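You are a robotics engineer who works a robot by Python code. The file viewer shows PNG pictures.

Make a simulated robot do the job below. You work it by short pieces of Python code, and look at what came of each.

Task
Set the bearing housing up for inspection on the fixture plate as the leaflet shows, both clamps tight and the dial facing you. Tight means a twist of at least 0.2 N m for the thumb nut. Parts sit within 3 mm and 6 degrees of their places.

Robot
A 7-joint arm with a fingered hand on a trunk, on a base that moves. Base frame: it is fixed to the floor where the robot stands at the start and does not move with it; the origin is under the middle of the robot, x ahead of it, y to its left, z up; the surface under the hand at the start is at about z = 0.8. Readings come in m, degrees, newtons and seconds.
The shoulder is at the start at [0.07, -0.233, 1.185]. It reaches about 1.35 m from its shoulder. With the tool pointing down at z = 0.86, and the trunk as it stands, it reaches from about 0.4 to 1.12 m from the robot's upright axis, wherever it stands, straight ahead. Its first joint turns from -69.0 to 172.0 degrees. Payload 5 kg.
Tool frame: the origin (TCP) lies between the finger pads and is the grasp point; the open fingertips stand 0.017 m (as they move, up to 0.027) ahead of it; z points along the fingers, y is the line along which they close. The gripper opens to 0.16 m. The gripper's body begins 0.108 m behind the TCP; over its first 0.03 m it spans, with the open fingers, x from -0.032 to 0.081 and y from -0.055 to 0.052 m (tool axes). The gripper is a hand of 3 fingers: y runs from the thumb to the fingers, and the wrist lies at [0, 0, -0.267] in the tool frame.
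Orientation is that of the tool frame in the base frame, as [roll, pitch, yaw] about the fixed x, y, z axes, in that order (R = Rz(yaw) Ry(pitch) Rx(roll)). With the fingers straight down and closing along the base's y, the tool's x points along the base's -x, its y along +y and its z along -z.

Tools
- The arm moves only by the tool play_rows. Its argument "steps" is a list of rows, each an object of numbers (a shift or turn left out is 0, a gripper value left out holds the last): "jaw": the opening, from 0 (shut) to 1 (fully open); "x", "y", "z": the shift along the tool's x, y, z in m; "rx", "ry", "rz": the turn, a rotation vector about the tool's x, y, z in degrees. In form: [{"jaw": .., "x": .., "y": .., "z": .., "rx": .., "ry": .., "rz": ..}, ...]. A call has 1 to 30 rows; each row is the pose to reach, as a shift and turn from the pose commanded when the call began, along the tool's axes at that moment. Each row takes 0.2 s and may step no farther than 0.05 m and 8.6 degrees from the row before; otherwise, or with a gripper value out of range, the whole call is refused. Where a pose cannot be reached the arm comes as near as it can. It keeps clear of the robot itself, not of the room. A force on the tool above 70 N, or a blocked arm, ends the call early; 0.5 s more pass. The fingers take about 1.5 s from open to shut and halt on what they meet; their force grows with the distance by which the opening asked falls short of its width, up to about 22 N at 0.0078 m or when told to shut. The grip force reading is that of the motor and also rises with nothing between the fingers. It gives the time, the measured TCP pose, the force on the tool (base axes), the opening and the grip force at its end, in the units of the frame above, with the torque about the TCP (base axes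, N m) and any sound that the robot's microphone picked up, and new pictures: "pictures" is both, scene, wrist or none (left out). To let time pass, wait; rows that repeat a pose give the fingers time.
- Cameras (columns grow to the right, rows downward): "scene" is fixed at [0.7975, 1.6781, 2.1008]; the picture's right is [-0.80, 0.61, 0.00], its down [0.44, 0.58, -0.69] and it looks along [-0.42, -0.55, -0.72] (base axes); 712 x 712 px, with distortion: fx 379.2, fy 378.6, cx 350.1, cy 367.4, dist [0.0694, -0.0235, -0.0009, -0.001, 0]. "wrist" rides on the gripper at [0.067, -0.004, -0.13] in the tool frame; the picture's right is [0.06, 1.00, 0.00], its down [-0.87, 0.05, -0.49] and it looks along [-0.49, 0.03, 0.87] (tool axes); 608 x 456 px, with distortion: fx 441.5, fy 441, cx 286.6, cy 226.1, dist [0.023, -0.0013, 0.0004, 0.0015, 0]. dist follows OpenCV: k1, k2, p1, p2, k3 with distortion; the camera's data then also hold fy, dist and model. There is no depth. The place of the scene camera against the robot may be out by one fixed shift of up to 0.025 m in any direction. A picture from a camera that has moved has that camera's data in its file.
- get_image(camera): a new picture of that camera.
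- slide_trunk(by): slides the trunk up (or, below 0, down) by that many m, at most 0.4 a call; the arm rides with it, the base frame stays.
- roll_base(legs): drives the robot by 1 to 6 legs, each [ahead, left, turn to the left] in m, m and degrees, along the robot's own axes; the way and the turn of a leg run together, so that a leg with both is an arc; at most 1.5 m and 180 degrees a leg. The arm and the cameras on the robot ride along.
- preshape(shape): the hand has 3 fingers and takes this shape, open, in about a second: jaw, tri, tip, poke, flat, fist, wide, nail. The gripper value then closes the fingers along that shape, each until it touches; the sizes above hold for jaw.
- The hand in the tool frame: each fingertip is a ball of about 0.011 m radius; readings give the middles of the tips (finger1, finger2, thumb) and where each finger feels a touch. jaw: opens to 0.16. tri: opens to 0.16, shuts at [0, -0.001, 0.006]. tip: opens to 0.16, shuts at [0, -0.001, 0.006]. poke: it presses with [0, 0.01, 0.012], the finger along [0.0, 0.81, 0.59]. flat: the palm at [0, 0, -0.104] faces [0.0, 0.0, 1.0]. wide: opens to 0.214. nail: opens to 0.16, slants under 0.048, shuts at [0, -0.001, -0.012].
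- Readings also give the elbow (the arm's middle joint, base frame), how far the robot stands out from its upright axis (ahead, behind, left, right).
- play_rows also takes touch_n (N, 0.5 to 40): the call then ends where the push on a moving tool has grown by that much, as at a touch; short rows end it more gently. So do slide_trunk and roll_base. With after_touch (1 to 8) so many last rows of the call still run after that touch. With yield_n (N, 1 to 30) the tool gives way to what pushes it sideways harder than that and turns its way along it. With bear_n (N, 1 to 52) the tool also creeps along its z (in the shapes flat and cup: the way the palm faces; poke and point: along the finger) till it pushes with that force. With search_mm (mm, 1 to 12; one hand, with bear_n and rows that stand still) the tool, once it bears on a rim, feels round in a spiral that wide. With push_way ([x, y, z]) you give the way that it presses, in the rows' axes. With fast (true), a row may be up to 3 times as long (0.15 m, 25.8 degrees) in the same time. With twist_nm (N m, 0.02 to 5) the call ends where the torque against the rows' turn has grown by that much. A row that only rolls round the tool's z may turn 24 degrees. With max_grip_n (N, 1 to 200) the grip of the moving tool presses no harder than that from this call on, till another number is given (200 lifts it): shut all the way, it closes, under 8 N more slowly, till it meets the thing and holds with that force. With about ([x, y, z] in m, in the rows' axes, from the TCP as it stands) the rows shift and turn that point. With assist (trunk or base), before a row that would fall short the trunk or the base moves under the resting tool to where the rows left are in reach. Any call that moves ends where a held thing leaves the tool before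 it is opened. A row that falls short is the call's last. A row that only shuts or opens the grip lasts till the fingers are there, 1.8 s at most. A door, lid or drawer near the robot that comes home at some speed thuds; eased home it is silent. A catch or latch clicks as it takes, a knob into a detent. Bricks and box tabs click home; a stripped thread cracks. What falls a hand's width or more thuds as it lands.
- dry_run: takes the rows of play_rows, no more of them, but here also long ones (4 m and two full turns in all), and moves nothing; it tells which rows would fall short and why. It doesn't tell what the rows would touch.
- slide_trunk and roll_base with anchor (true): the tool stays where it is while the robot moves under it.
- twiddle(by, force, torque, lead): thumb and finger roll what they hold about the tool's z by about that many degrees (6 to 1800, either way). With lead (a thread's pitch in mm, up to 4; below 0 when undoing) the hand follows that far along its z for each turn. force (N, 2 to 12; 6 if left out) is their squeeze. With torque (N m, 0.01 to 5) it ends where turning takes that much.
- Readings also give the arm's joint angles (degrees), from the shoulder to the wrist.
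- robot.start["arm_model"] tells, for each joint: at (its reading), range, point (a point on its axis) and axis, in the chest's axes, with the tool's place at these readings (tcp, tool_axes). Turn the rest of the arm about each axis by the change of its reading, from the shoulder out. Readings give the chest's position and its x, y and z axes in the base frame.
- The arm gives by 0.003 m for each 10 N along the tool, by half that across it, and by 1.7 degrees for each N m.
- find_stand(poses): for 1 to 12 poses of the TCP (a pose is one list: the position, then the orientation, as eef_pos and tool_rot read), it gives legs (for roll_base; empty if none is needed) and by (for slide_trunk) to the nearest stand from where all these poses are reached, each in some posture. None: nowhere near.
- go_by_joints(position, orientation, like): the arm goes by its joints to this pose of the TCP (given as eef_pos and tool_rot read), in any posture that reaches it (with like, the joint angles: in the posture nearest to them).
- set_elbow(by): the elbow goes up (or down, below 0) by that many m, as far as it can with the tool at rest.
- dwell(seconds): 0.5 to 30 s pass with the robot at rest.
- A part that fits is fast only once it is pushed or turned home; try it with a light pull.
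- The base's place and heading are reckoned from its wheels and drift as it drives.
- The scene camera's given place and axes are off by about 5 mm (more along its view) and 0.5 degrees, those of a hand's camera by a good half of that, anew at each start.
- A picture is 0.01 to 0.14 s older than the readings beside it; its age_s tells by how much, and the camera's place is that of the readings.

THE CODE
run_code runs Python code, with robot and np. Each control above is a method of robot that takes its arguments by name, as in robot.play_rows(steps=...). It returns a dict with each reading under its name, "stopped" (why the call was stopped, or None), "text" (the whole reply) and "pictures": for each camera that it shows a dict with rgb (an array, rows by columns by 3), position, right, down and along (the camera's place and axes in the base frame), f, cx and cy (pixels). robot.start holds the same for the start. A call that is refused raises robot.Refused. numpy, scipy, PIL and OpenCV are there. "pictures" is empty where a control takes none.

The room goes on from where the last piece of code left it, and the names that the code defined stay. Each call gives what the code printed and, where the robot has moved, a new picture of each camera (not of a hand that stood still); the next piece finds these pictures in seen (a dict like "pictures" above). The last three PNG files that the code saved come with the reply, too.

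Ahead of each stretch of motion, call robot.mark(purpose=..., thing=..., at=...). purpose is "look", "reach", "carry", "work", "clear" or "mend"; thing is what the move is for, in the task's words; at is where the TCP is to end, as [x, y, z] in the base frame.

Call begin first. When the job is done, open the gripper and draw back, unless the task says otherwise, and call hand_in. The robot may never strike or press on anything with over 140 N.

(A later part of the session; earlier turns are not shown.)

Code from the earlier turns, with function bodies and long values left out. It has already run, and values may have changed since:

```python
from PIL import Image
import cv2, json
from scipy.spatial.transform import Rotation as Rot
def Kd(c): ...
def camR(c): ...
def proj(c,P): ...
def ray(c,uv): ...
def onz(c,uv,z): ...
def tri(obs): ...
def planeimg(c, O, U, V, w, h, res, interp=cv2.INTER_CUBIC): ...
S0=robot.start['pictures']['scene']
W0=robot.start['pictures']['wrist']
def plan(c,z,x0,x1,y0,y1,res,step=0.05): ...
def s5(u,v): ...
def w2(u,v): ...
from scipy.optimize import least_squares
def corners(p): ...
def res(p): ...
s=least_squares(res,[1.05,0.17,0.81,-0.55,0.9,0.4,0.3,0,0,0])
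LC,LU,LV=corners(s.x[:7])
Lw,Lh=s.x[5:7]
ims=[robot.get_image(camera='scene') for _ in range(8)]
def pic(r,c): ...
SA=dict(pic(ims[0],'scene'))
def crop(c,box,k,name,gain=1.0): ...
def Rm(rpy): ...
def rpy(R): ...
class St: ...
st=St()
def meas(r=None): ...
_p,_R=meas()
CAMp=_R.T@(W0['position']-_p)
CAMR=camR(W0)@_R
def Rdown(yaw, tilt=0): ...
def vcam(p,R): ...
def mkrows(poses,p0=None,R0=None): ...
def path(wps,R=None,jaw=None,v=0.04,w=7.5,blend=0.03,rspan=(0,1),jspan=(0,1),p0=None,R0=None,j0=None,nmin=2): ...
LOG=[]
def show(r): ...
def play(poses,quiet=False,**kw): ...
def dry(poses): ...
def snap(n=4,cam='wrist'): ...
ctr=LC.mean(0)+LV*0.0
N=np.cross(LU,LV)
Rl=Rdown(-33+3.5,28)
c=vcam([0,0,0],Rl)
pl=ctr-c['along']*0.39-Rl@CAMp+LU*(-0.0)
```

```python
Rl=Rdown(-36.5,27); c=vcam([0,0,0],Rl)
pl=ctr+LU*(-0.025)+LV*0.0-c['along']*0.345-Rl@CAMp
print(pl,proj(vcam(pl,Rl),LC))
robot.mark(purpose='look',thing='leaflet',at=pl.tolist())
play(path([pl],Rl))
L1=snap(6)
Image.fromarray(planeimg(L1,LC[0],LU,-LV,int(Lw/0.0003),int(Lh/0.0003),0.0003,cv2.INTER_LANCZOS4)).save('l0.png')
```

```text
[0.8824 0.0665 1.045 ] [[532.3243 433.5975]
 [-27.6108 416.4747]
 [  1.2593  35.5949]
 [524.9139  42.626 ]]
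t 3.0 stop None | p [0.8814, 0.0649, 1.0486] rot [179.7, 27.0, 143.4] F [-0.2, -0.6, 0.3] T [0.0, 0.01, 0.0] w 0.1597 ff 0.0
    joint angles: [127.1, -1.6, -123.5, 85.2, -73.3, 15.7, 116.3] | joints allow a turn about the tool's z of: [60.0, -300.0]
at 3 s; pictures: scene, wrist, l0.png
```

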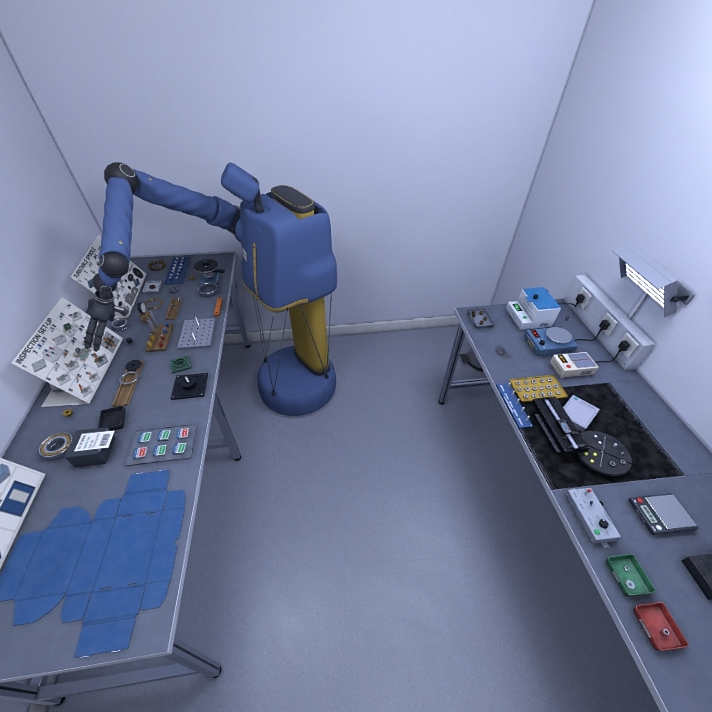

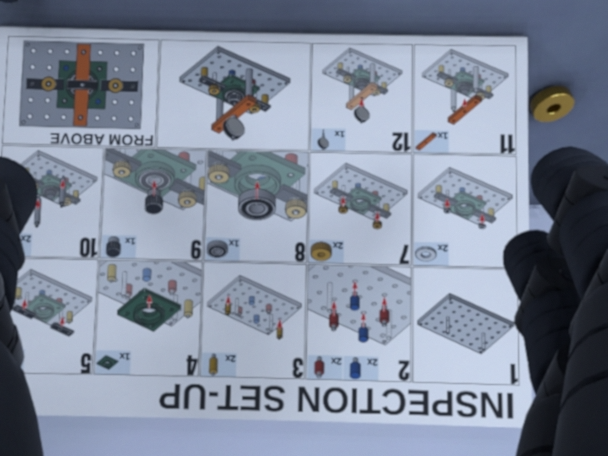

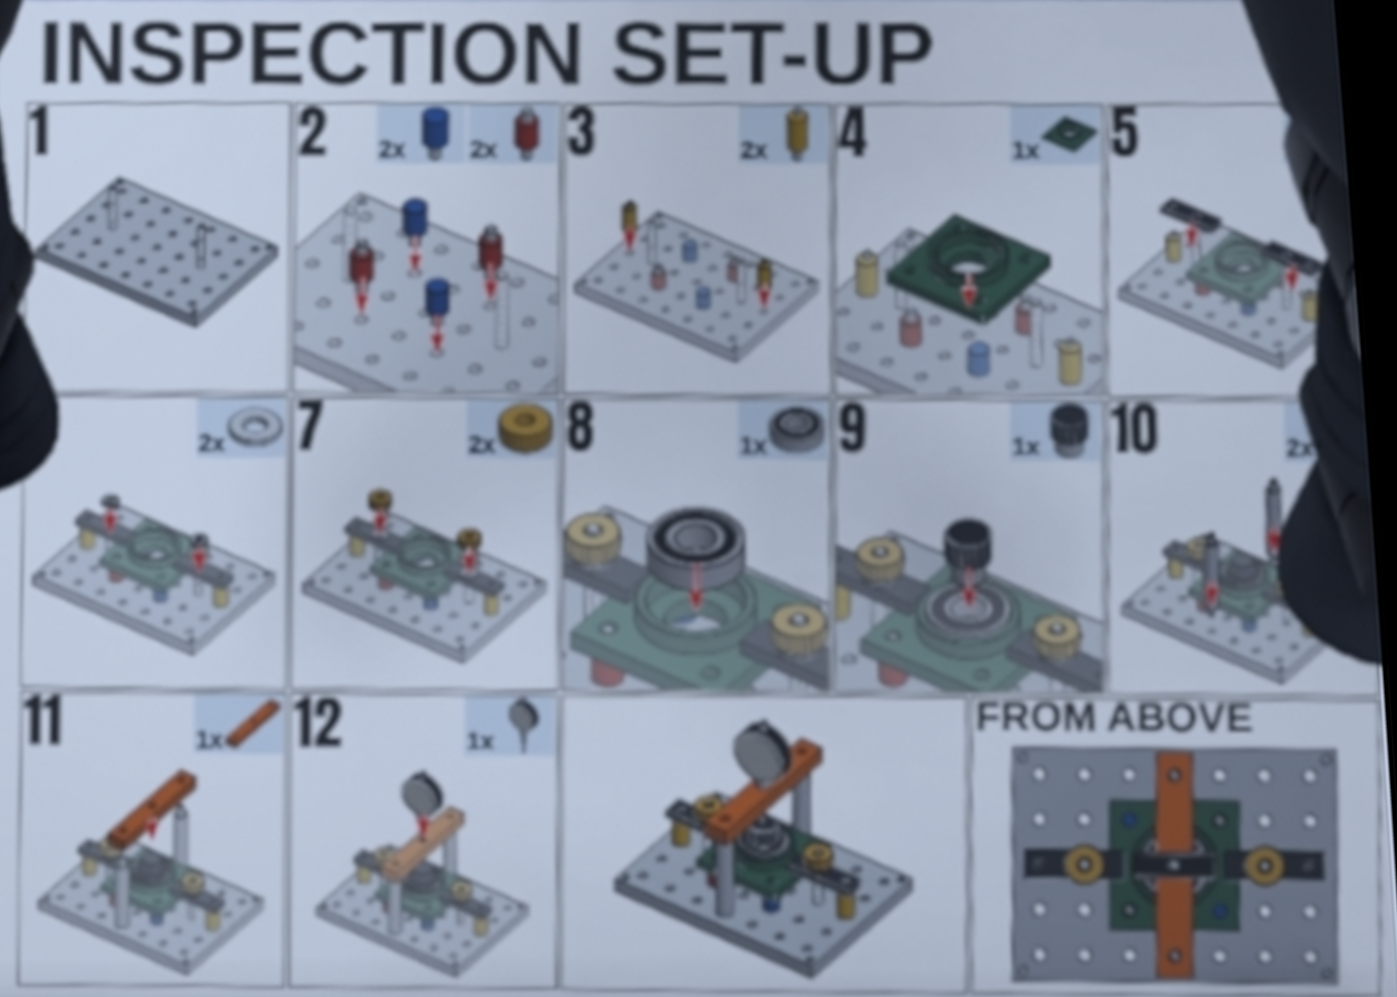

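```python
L1=snap(12)
def sharp(im,s=3,a=1.0):
    f=im.astype(float);return np.clip(f+a*(f-cv2.GaussianBlur(f,(0,0),s)),0,255).astype(np.uint8)
def panel(c,x0,y0,x1,y1,res=0.00012):
    return sharp(planeimg(c,LC[0]+LU*x0*.0003-LV*y0*.0003,LU,-LV,int((x1-x0)*.0003/res),int((y1-y0)*.0003/res),res,cv2.INTER_LANCZOS4),8,1.2)
Image.fromarray(panel(L1,290,100,840,400)).save('a.png')
Image.fromarray(panel(L1,830,100,1380,400)).save('b.png')
Image.fromarray(panel(L1,590,690,1380,997,0.00015)).save('c.png')
print(st.r['text'])
```

```text
time: 3.0
eef_pos: [0.8814, 0.0649, 1.0486]
tool_rot: [179.7, 27.0, 143.4]
ft_force: [-0.2, -0.6, 0.3]
wrist_torque: [0.0, 0.01, 0.0]
gripper_width: 0.1597
finger_force: 0.0
shape: jaw
fingertips: [[0.0145, 0.0909, 0.0066], [-0.0157, 0.089, 0.0059], [0.0002, -0.0912, 0.0043]]
joint angles: [127.1, -1.6, -123.5, 85.2, -73.3, 15.7, 116.3]
elbow: [0.5301, -0.187, 1.5059]
joints allow a turn about the tool's z of: [60.0, -300.0]
trunk travel left (down, up): [-0.575, 0.365]
robot x, y, heading: [-0.0009, 0.0002, 0.1]
stands out: [0.966, 0.28, 0.28, 0.314]
chest position: [0.0052, -0.0021, 1.1838]
chest axes: [[1.0, 0.0001, -0.0048], [-0.0001, 1.0, 0.0012], [0.0048, -0.0012, 1.0]]
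at 3 s; pictures: a.png, b.png, c.png
```

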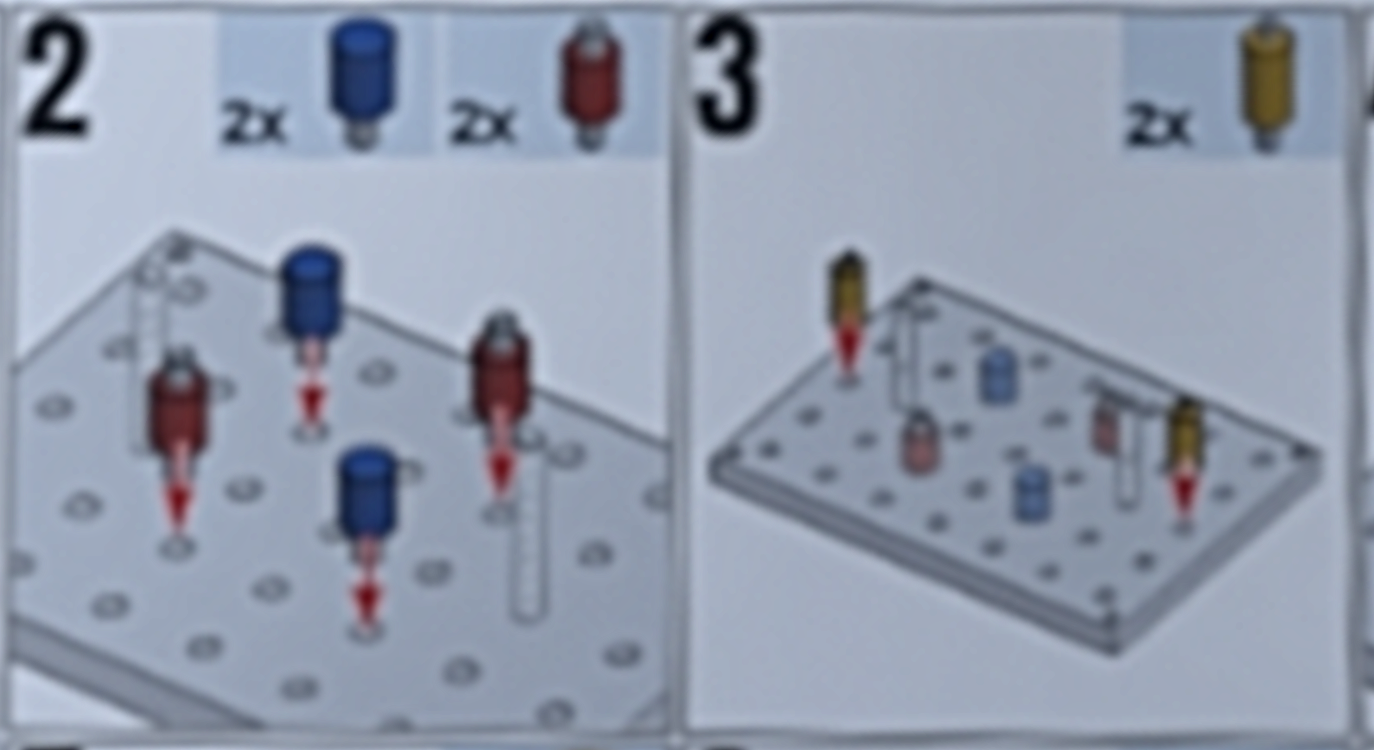

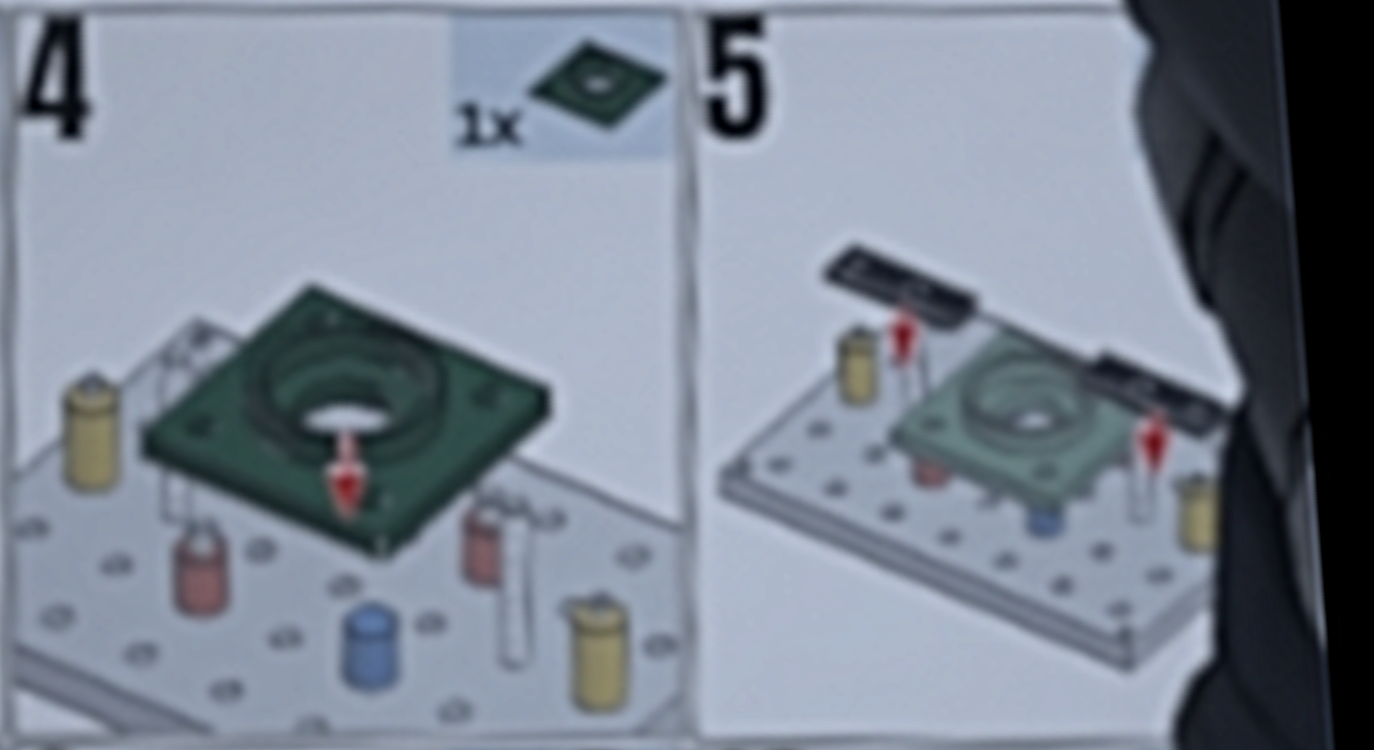

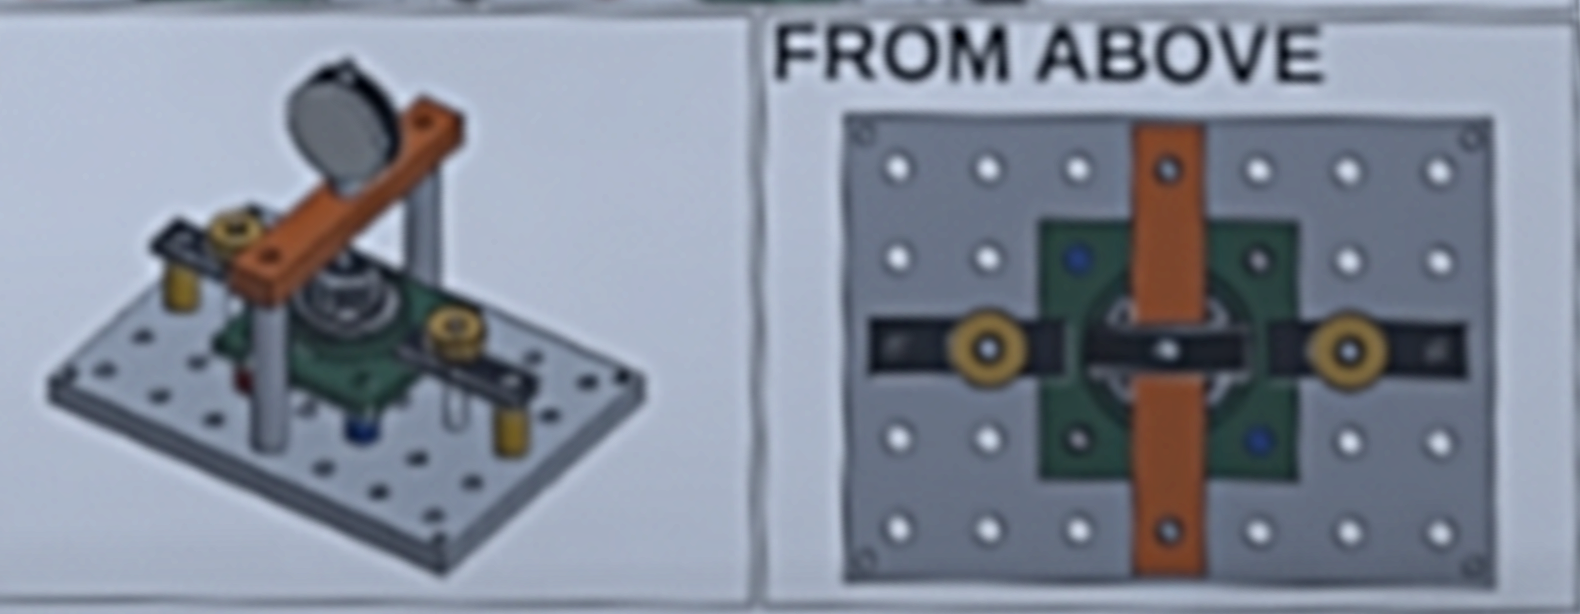

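```python
SB=snap(8,'scene')
crop(SB,(50,220,240,360),7,'a.png',1.4)
crop(SB,(20,370,150,480),10,'b.png',2.2)
crop(SB,(500,470,712,712),5,'c.png',1.2)
```

```text
at 3 s; pictures: a.png, b.png, c.png
```

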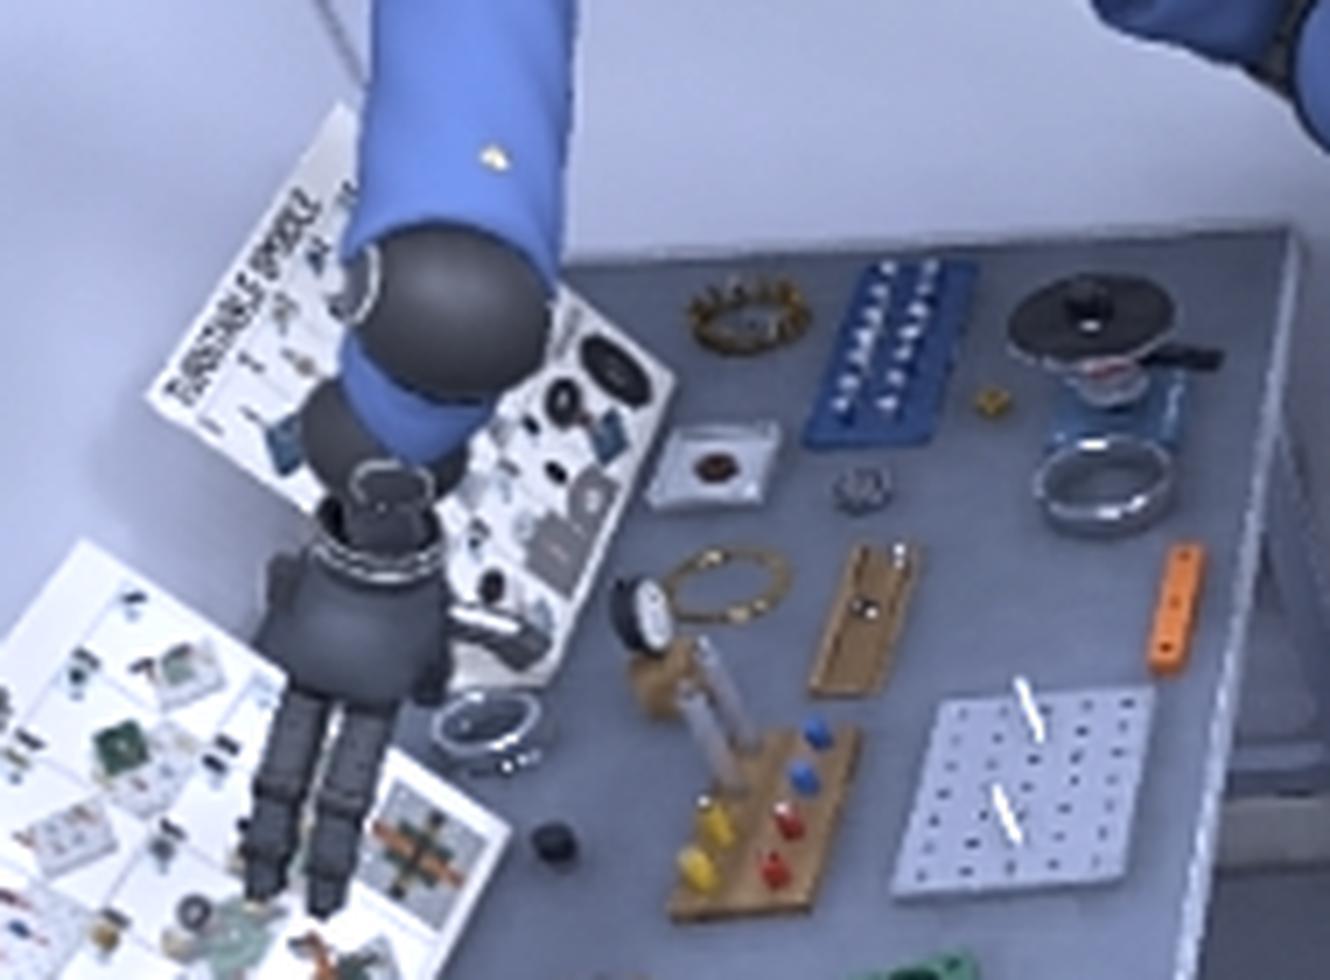

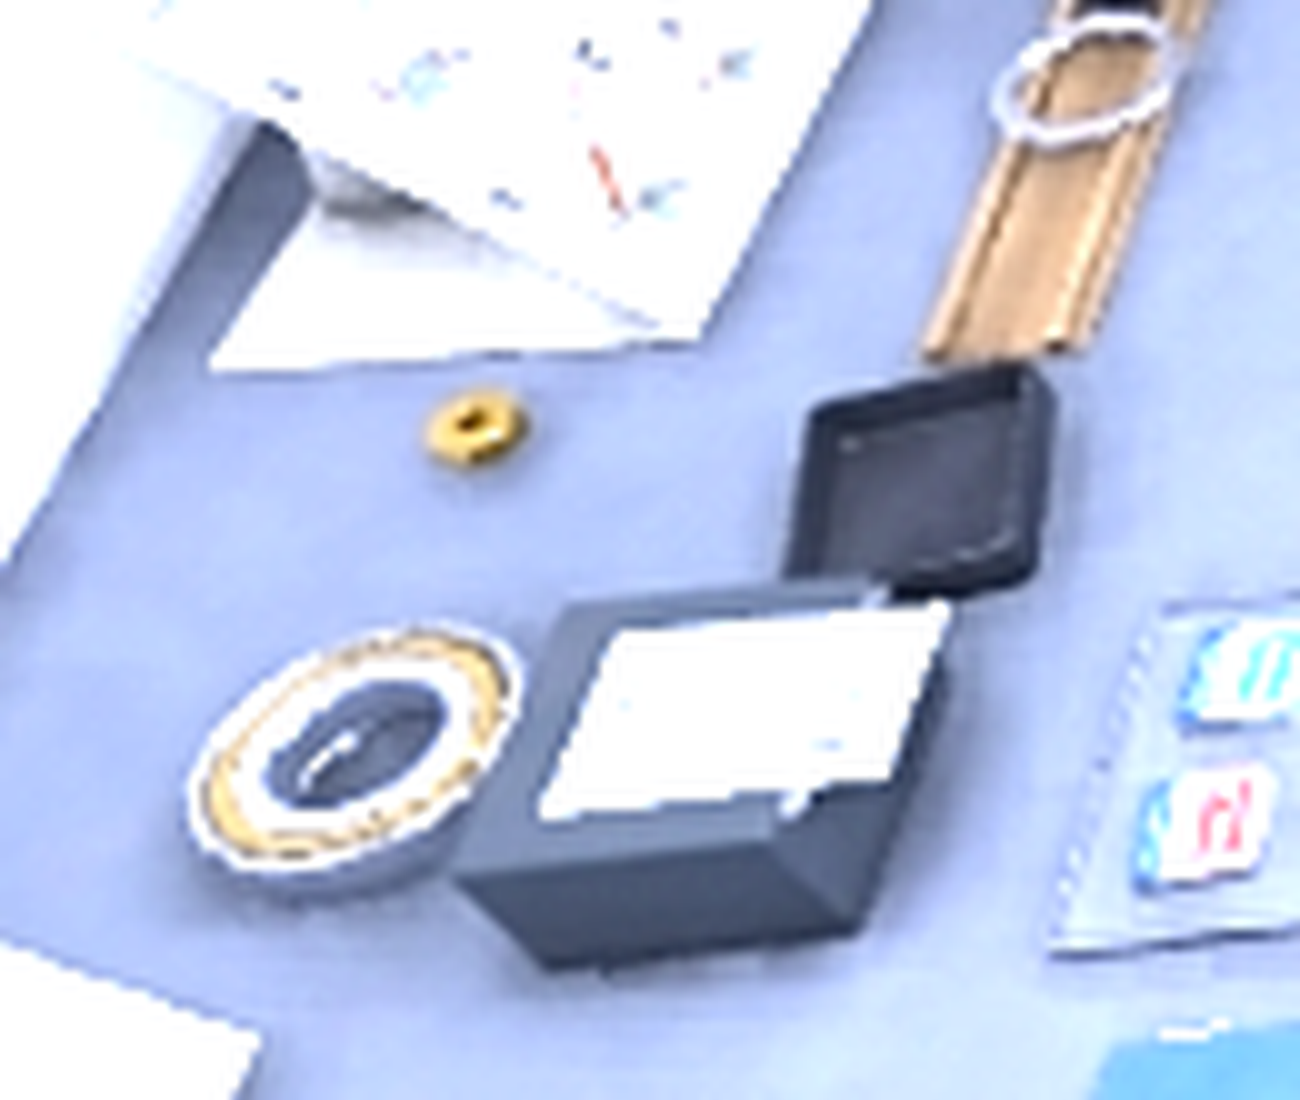

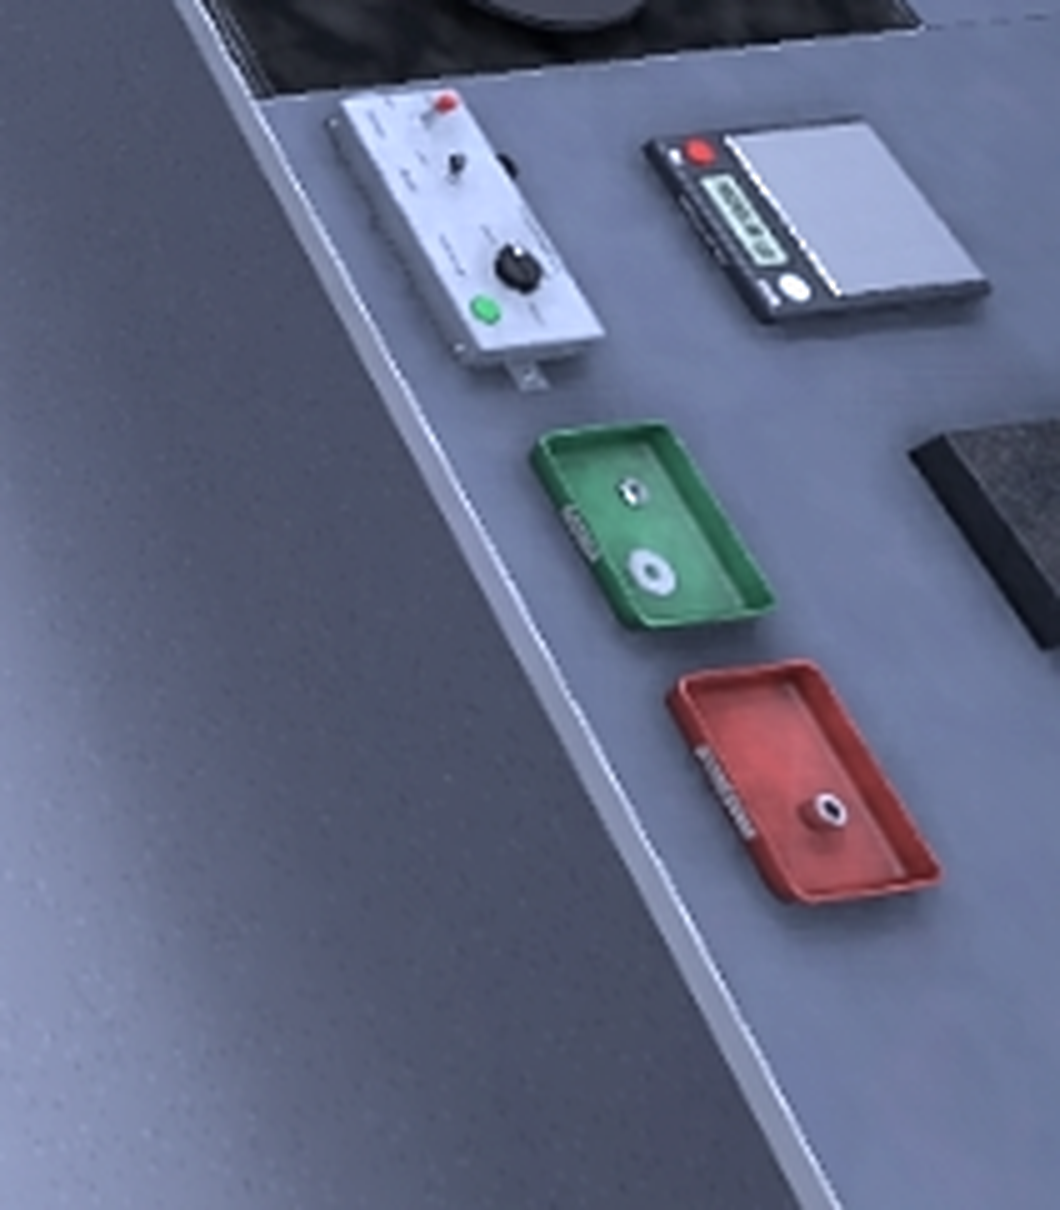

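```python
YAW=-33.1
Fv=np.array([np.cos(np.radians(YAW)),np.sin(np.radians(YAW)),0]);Uv=np.array([Fv[1],-Fv[0],0]);Z=np.array([0,0,1.])
for tl,pc in [(-25,[0.45,-0.27,1.36]),(-15,[0.40,-0.22,1.36])]:
    R=Rdown(-36.5,tl);p=np.array(pc)-R@CAMp;c=vcam(p,R)
    print(p,onz(c,[[0,0],[607,0],[520,455],[40,455]],0.8))
    dry(path([[0.72,-0.03,1.15],p],R,blend=0.1))
```

```text
[ 0.4576 -0.2699  1.2143] [[ 0.0812 -0.4195  0.8   ]
 [ 0.4779  0.197   0.8   ]
 [ 0.9202 -0.1911  0.8   ]
 [ 0.5678 -0.7119  0.8   ]]
every row is in reach
fingertips at the last pose, as now bent (base frame): [[0.496, -0.187, 1.216], [0.518, -0.203, 1.203], [0.399, -0.341, 1.21]]
[ 0.4278 -0.2349  1.2176] [[ 0.1254 -0.4194  0.8   ]
 [ 0.5026  0.1624  0.8   ]
 [ 1.017  -0.1928  0.8   ]
 [ 0.6193 -0.7881  0.8   ]]
every row is in reach
fingertips at the last pose, as now bent (base frame): [[0.466, -0.152, 1.216], [0.49, -0.169, 1.209], [0.37, -0.307, 1.213]]
at 3 s; pictures: scene, wrist
```

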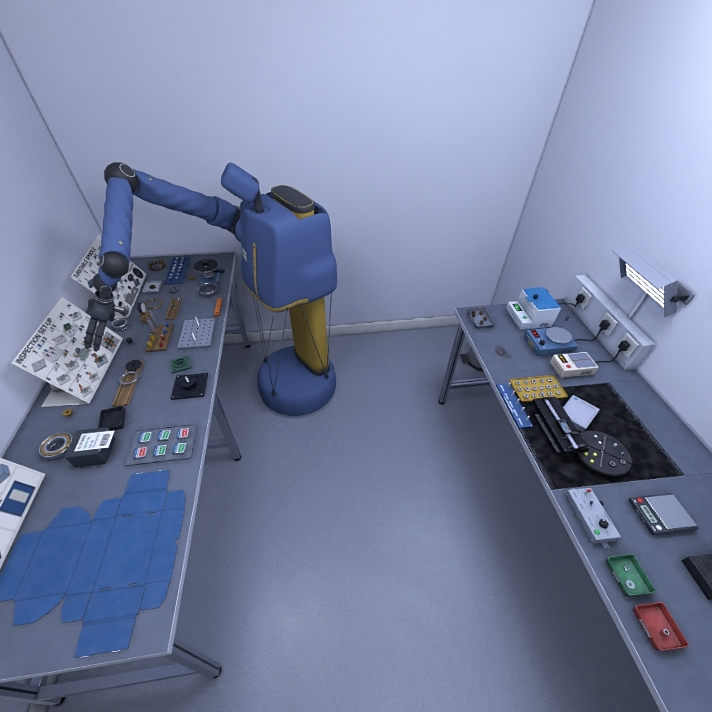

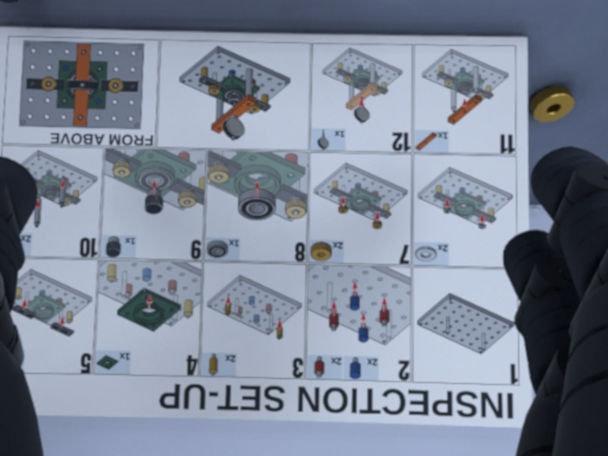

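```python
PC=np.array([0.52,0.0,0.8])
for uv in [(260,342),(450,325)]:
    P=onz(S0,uv,0.02);print(P,(P-PC)@Uv,(P-PC)@Fv)
P=onz(W0,w2(1100,330),0.8);print('back wall',P,(P-PC)@Fv)
print('shoulder',(np.array([0.07,-0.233,0.8])-PC)@Uv)
R=Rdown(-36.5,-19);p=np.array([0.40,-0.27,1.36])-R@CAMp
robot.mark(purpose='look',thing='parts on the table',at=p.tolist())
play(path([[0.72,-0.03,1.15],p],R,blend=0.15))
V1=snap(6);print(st.r['elbow'])
Image.fromarray(sharp(np.array(Image.fromarray(V1['rgb']).rotate(180).resize((1520,1140),Image.LANCZOS)),3,0.8)).point(lambda x:min(255,x*1.3)).save('a.png')
```

```text
[ 0.0006 -0.5713  0.02  ] 0.7621932488471561 -0.12315109226673307
[-1.379   0.2108  0.02  ] 0.8604115987278629 -1.705954147041421
back wall [ 1.001  -0.4115  0.8   ] 0.6276501708986064
shoulder 0.44093434342905535
t 6.9 stop None | p [0.4173, -0.2759, 1.2162] rot [179.5, -19.1, 143.4] F [-0.8, -1.5, 0.4] T [0.0, 0.03, 0.0] w 0.1597 ff 0.1
    joint angles: [160.9, 54.7, -123.6, 130.2, -81.9, 64.0, 106.9] | joints allow a turn about the tool's z of: [60.0, -270.0] | the forearm leant on something, up to 14 N
[0.2034, -0.6748, 1.5082]
at 7 s; pictures: scene, wrist, a.png
```

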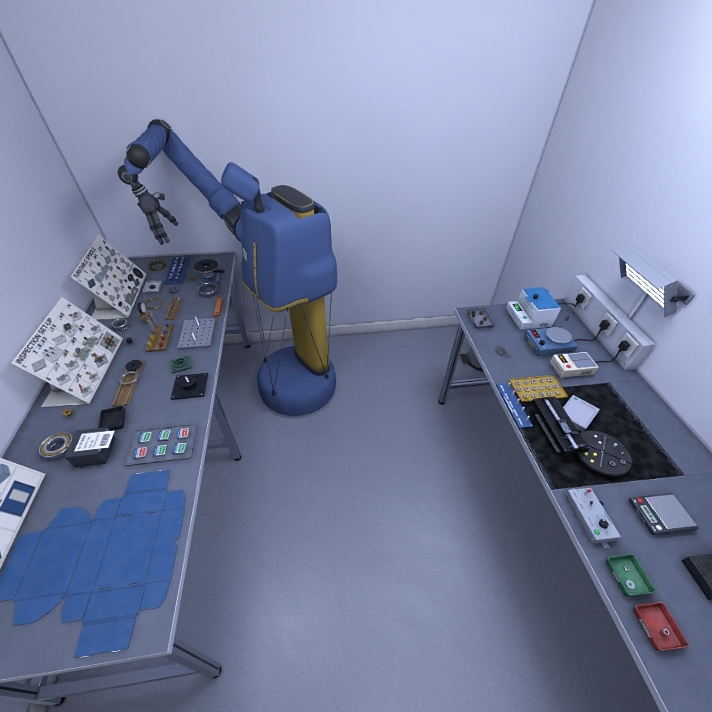

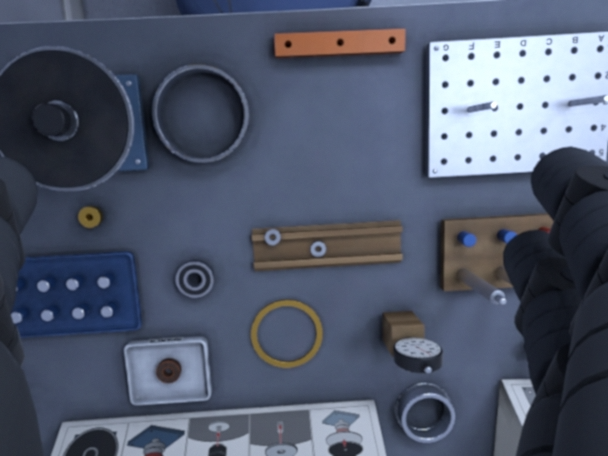

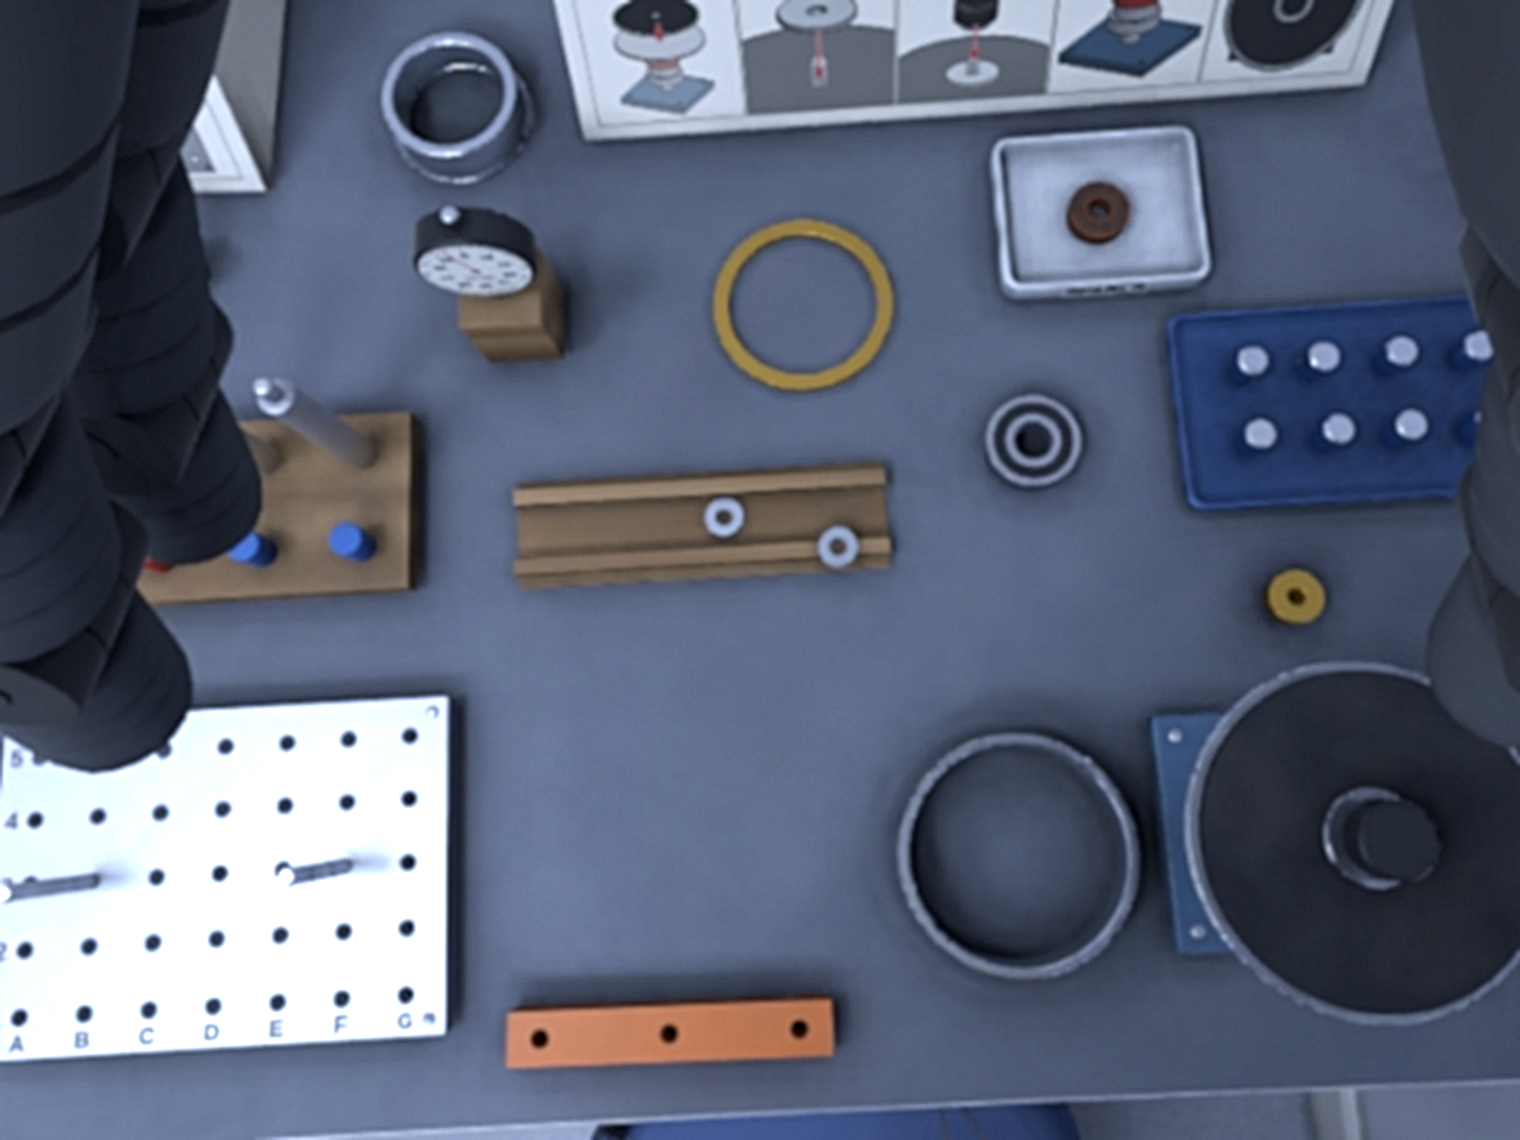

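```python
AM=robot.start['arm_model'];Q0=np.array(AM['at']);AP=np.array(AM['point']);AX=np.array(AM['axis']);AX/=np.linalg.norm(AX,axis=1,keepdims=True)
RNG=np.array(AM['range'])
def fk(q):
    R=np.eye(3);t=np.zeros(3);pts=[];axs=[]
    for i in range(7):
        pts.append(R@AP[i]+t);axs.append(R@AX[i])
        Ri=Rot.from_rotvec(AX[i]*np.radians(q[i]-Q0[i])).as_matrix()
        t=R@(AP[i]-Ri@AP[i])+t;R=R@Ri
    return R@np.array(AM['tcp'])+t,R@np.array(AM['tool_axes']).T,np.array(pts),np.array(axs)
p,R,pts,_=fk(st.r['joint angles']);C=np.array(st.r['chest position']);CA=np.array(st.r['chest axes']).T
print(C+CA@p,rpy(CA@R),C+CA@pts[3],st.r['elbow'])
def T(b,f,z=0.8): return np.array([PC[0],PC[1],0])+Uv*b+Fv*f+Z*z
def bf(P): return np.array([(P-PC)@Uv,(P-PC)@Fv,P[2]])
def w25(u,v): return np.array([607-((u+.5)/2.5-.5),455-((v+.5)/2.5-.5)])
for n,uv,z in [('D3',(219,873),0.812),('G5',(409,736),.812),('G1',(405,995),.812),('A1',(19,1017),.812),('bridge',(669,1033),.812),('w1',(723,517),.808),('w2',(838,547),.815),('bearing',(1033,440),.812),('nut',(1296,597),.81),('blue',(347,538),.83),('dial',(448,214),.9),('edge',(900,1108),.8),('turntable',(1395,838),.92)]:
    P=onz(V1,w25(*uv),z);print(n,P,bf(P))
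sh=np.array([-0.0034,0.01,-0.0201])
for uv in [(1222,357),(1150,352)]:
    P=onz(S0,(50+uv[0]/7,220+uv[1]/7),0.8+sh[2])-sh;print('bar',bf(P),proj(V1,P))
print('nut2',bf(onz(W0,w2(978,415),0.81)),'plug',bf(onz(W0,w2(624,565),0.82)))
V2=snap(8,'scene');crop(V2,(130,235,250,325),11,'a.png',1.7)
```

```text
[ 0.4122 -0.2729  1.2181] [179.6157 -18.8791 143.329 ] [ 0.2014 -0.6756  1.5079] [0.2034, -0.6748, 1.5082]
D3 [0.5228 0.0065 0.812 ] [-0.007  -0.0012  0.812 ]
G5 [ 0.5292 -0.1024  0.812 ] [0.0808 0.0637 0.812 ]
G1 [ 0.4244 -0.0413  0.812 ] [ 0.0868 -0.0576  0.812 ]
A1 [0.5163 0.1155 0.812 ] [-0.0947 -0.0662  0.812 ]
bridge [ 0.3415 -0.137   0.812 ] [ 0.2122 -0.0747  0.812 ]
w1 [ 0.538  -0.2917  0.808 ] [0.2345 0.1743 0.808 ]
w2 [ 0.491  -0.3313  0.815 ] [0.2934 0.1566 0.815 ]
bearing [ 0.4828 -0.4457  0.812 ] [0.3937 0.2123 0.812 ]
nut [ 0.3448 -0.507   0.81  ] [0.5204 0.1301 0.81  ]
blue [ 0.6263 -0.1302  0.83  ] [0.051  0.1602 0.83  ]
dial [ 0.7018 -0.2598  0.9   ] [0.1184 0.2942 0.9   ]
edge [ 0.2527 -0.208   0.8   ] [ 0.3202 -0.1103  0.8   ]
turntable [ 0.2618 -0.4326  0.92  ] [0.5034 0.0199 0.92  ]
bar [ 0.5998 -0.0432  0.8   ] [11.1043 70.8622]
bar [0.6113 0.0212 0.8   ] [  7.83   126.7953]
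nut2 [0.0495 0.5175 0.81  ] plug [-0.0556  0.3176  0.82  ]
at 7 s; pictures: a.png
```

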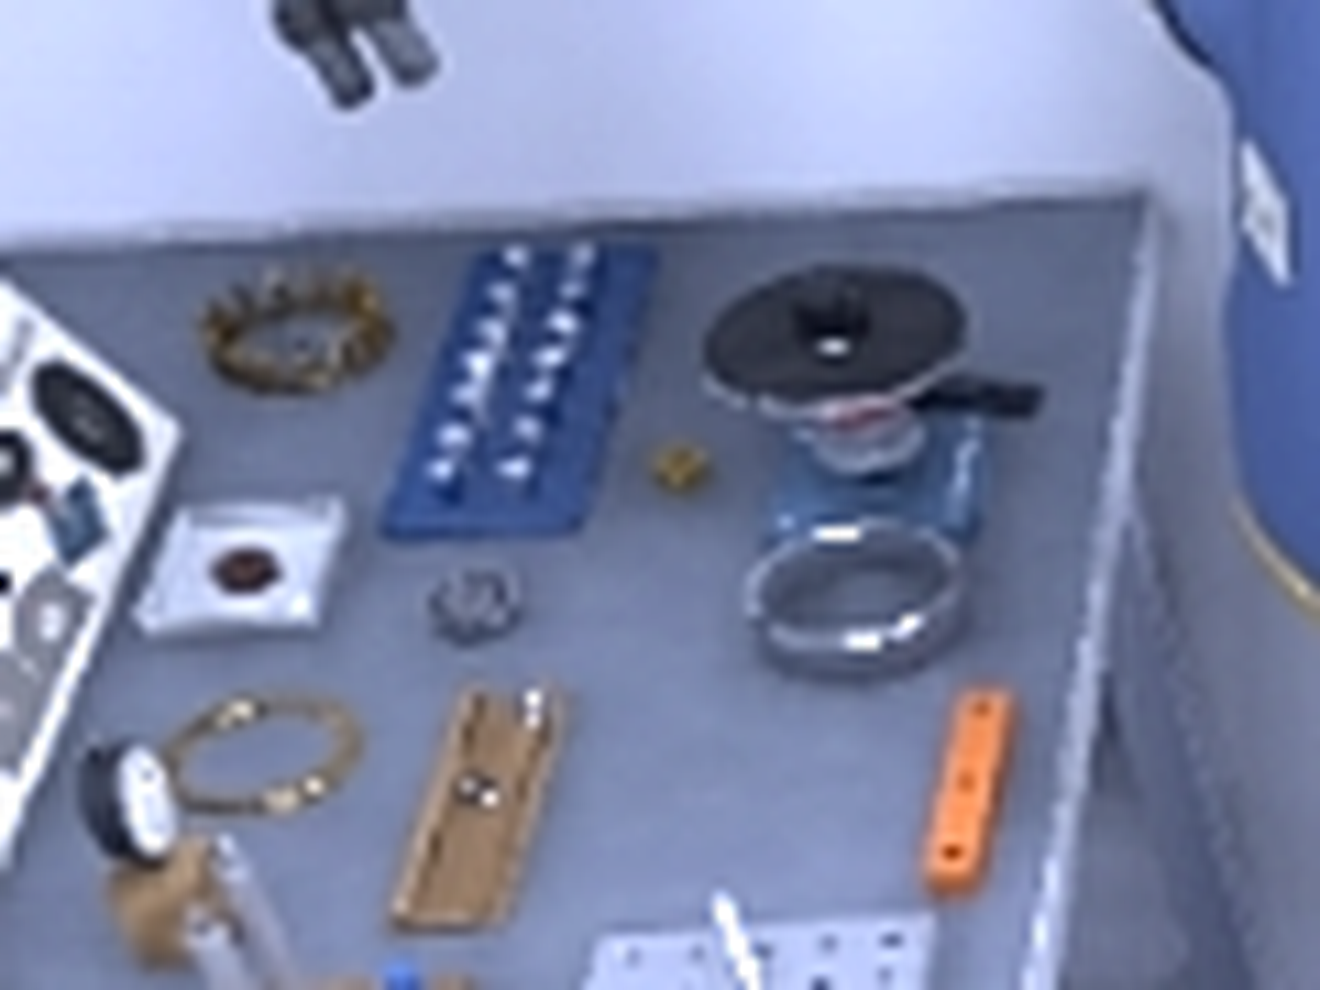

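```python
def ik(p,R,q0,wq=None,qref=None):
    qref=q0 if qref is None else qref
    def f(q):
        a,b,_,_=fk(q)
        return np.r_[(a-p)*1000,Rot.from_matrix(b@R.T).as_rotvec(degrees=True)*3,(q-qref)*0.003]
    s=least_squares(f,np.clip(q0,RNG[:,0]+.1,RNG[:,1]-.1),bounds=(RNG[:,0],RNG[:,1]));return s.x,np.linalg.norm(s.fun[:6])
def evalstand(b,f,hd,dz,targets):
    B=T(b,f,1.1834+dz);Rb=Rot.from_euler('z',hd,degrees=True).as_matrix()
    q=Q0.copy()
    for n,(tb,tf,tz,yw) in targets.items():
        q,e=ik(Rb.T@(T(tb,tf,tz)-B),Rb.T@Rdown(YAW+yw),Q0)
        el=B+Rb@fk(q)[2][3]
        print('  %-8s'%n,np.round(q),'err %.1f'%e,'elbow',bf(el))
tg=dict(plate=(0,0,0.85,0),plateH=(0,0,1.05,0),rack=(0,0.18,0.85,0),strap=(0.6,-0.01,0.81,0),strapH=(0.6,-0.01,1.05,0),nut1=(0.52,0.13,0.81,0),nut2=(0.05,0.52,0.81,0),bridge=(0.21,-0.075,0.81,0),hous=(-0.24,0.03,0.81,0))
for s in [(-0.08,-0.47,-33,0),(-0.08,-0.47,-33,0.2),(-0.12,-0.5,-33,0.15),(-0.12,-0.5,-33,0.3)]:
    print(s);evalstand(*s,tg)
```

```text
(-0.08, -0.47, -33, 0)
  plate    [ 110.   30. -110.  140.  -70.    4.  108.] err 0.0 elbow [0.3959 0.0726 1.3522]
  plateH   [128.  34. -99. 138. -74.  30. 107.] err 0.0 elbow [ 0.4299 -0.0188  1.4833]
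  rack     [ 110.   29. -113.  117.  -70.    9.   86.] err 0.0 elbow [0.3935 0.0768 1.3436]
  strap    [ 59.  96. -65. 116. -84.   1.  21.] err 0.0 elbow [ 0.7109 -0.4189  1.2147]
  strapH   [ 156.   79. -147.  107.  -84.   18.   25.] err 180.0 elbow [ 0.6951 -0.3217  1.2933]
  nut1     [ 119.   77. -127.  109.  -80.    4.   30.] err 0.0 elbow [ 0.6883 -0.2549  1.2441]
  nut2     [ 103.   12. -128.   58.  -66.   29.   49.] err 0.0 elbow [0.2324 0.1415 1.2921]
  bridge   [ 129.   50. -147.  144.  -56.    5.   80.] err 30.9 elbow [ 0.5645 -0.0933  1.4022]
  hous     [ 104.    4. -106.  119.  -70.    5.  115.] err 0.0 elbow [0.1461 0.1433 1.313 ]
(-0.08, -0.47, -33, 0.2)
  plate    [  92.   27. -120.  131.  -66.  -17.  100.] err 0.0 elbow [0.3721 0.112  1.3857]
  plateH   [ 110.   30. -110.  140.  -70.    4.  108.] err 0.0 elbow [0.3959 0.0726 1.5522]
  rack     [  95.   26. -120.  110.  -62.   -5.   81.] err 0.0 elbow [0.3688 0.1127 1.4119]
  strap    [ 104.   90. -133.  108.  -63.   -8.   16.] err 0.0 elbow [ 0.7106 -0.3697  1.3691]
  strapH   [ 39.  99. -43. 117. -84.   5.  21.] err 0.0 elbow [ 0.7077 -0.4208  1.4516]
  nut1     [ 103.   70. -137.  102.  -56.   -2.   29.] err 0.0 elbow [ 0.6682 -0.1888  1.4107]
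  nut2     [  90.    8. -132.   49.  -56.   26.   49.] err 0.0 elbow [0.1991 0.1553 1.3591]
  bridge   [  90.   55. -131.  138.  -60.  -29.   75.] err 0.0 elbow [ 0.594  -0.0607  1.3641]
  hous     [  88.    1. -116.  110.  -65.  -11.  107.] err 0.0 elbow [0.1242 0.1565 1.3505]
(-0.12, -0.5, -33, 0.15)
  plate    [  97.   33. -120.  132.  -66.  -12.   95.] err 0.0 elbow [0.3852 0.0533 1.3833]
  plateH   [ 116.   36. -110.  139.  -72.   11.  101.] err 0.0 elbow [ 0.4106 -0.0026  1.5327]
  rack     [  99.   30. -120.  110.  -64.   -1.   77.] err 0.0 elbow [0.3636 0.0631 1.3991]
  strap    [ 108.   90. -129.  104.  -69.   -5.   13.] err 0.0 elbow [ 0.6707 -0.401   1.3226]
  strapH   [ 18. 102. -20. 110. -84.  10.  16.] err 0.0 elbow [ 0.6607 -0.4319  1.4464]
  nut1     [ 108.   71. -136.   98.  -61.    2.   25.] err 0.0 elbow [ 0.6304 -0.2267  1.3766]
  nut2     [  92.    8. -135.   45.  -56.   32.   46.] err 0.0 elbow [0.1606 0.1257 1.3351]
  bridge   [  98.   62. -130.  138.  -64.  -21.   70.] err 0.0 elbow [ 0.5895 -0.1422  1.3547]
  hous     [  92.    6. -115.  113.  -66.   -7.  105.] err 0.0 elbow [0.1353 0.1274 1.3455]
(-0.12, -0.5, -33, 0.3)
  plate    [  85.   31. -125.  122.  -59.  -22.   86.] err 0.0 elbow [0.3669 0.0616 1.4223]
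  plateH   [ 102.   34. -117.  135.  -68.   -7.   98.] err 0.0 elbow [0.391  0.0445 1.572 ]
  rack     [  88.   27. -124.  101.  -56.   -8.   72.] err 0.0 elbow [0.3363 0.079  1.451 ]
  strap    [  97.   79. -143.   96.  -45.   -2.   15.] err 0.0 elbow [ 0.6562 -0.3034  1.474 ]
  strapH   [ 113.   93. -121.  107.  -82.   -3.   14.] err 0.0 elbow [ 0.6716 -0.4252  1.4692]
  nut1     [  93.   63. -139.   89.  -44.    3.   26.] err 0.0 elbow [ 0.5992 -0.1582  1.4749]
  nut2     [  80.    1. -147.   30.  -44.   40.   51.] err 0.0 elbow [0.1005 0.1142 1.361 ]
  bridge   [  84.   56. -135.  126.  -48.  -29.   60.] err 0.0 elbow [ 0.5585 -0.1011  1.4257]
  hous     [  81.    5. -121.  103.  -60.  -15.   97.] err 0.0 elbow [0.1208 0.118  1.3797]
at 7 s; pictures: none, as the robot has not moved
```

```python
print('leg',bf(onz(S0,(238,459),0.0)),bf(onz(S0,(247,347),0.0)))
B=T(-0.17,-0.48,0)
robot.mark(purpose='mend',thing='stand clear of the wall, facing the fixture plate',at=T(0.106,-0.063,1.216).tolist())
r=robot.roll_base(legs=[[float(B[0]),float(B[1]),0],[0,0,-32.0]]);st.r=r;show(r);print(r['robot x, y, heading'],bf(np.array(r['elbow'])))
if not r['stopped']:
    r=robot.slide_trunk(by=0.15,anchor=True);st.r=r;show(r);print(r['robot x, y, heading'],bf(np.array(r['elbow'])))
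st.p,st.R=meas();print(bf(st.p))
```

```text
leg [-0.2865 -0.0822  0.    ] [ 0.7316 -0.0199  0.    ]
t 11.2 stop None | p [0.4249, -0.0457, 1.2151] rot [179.8, -19.1, 112.0] F [-0.1, -0.1, 0.5] T [0.07, 0.03, -0.02] w 0.1597 ff 0.0
    joint angles: [160.8, 54.4, -123.6, 130.1, -81.9, 64.0, 106.8]
[0.2086, 0.4086, -31.5] [ 0.4912 -0.2535  1.5065]
t 14.1 stop None | p [0.4245, -0.0455, 1.2148] rot [179.8, -19.1, 112.0] F [-0.4, -0.2, -0.6] T [0.01, -0.02, -0.03] w 0.1597 ff 0.1
    joint angles: [149.8, 59.5, -126.9, 139.3, -71.2, 48.0, 115.5]
[0.2086, 0.4086, -31.5] [ 0.5203 -0.2155  1.5893]
[ 0.0903 -0.0552  1.2148]
at 14 s; pictures: scene, wrist
```

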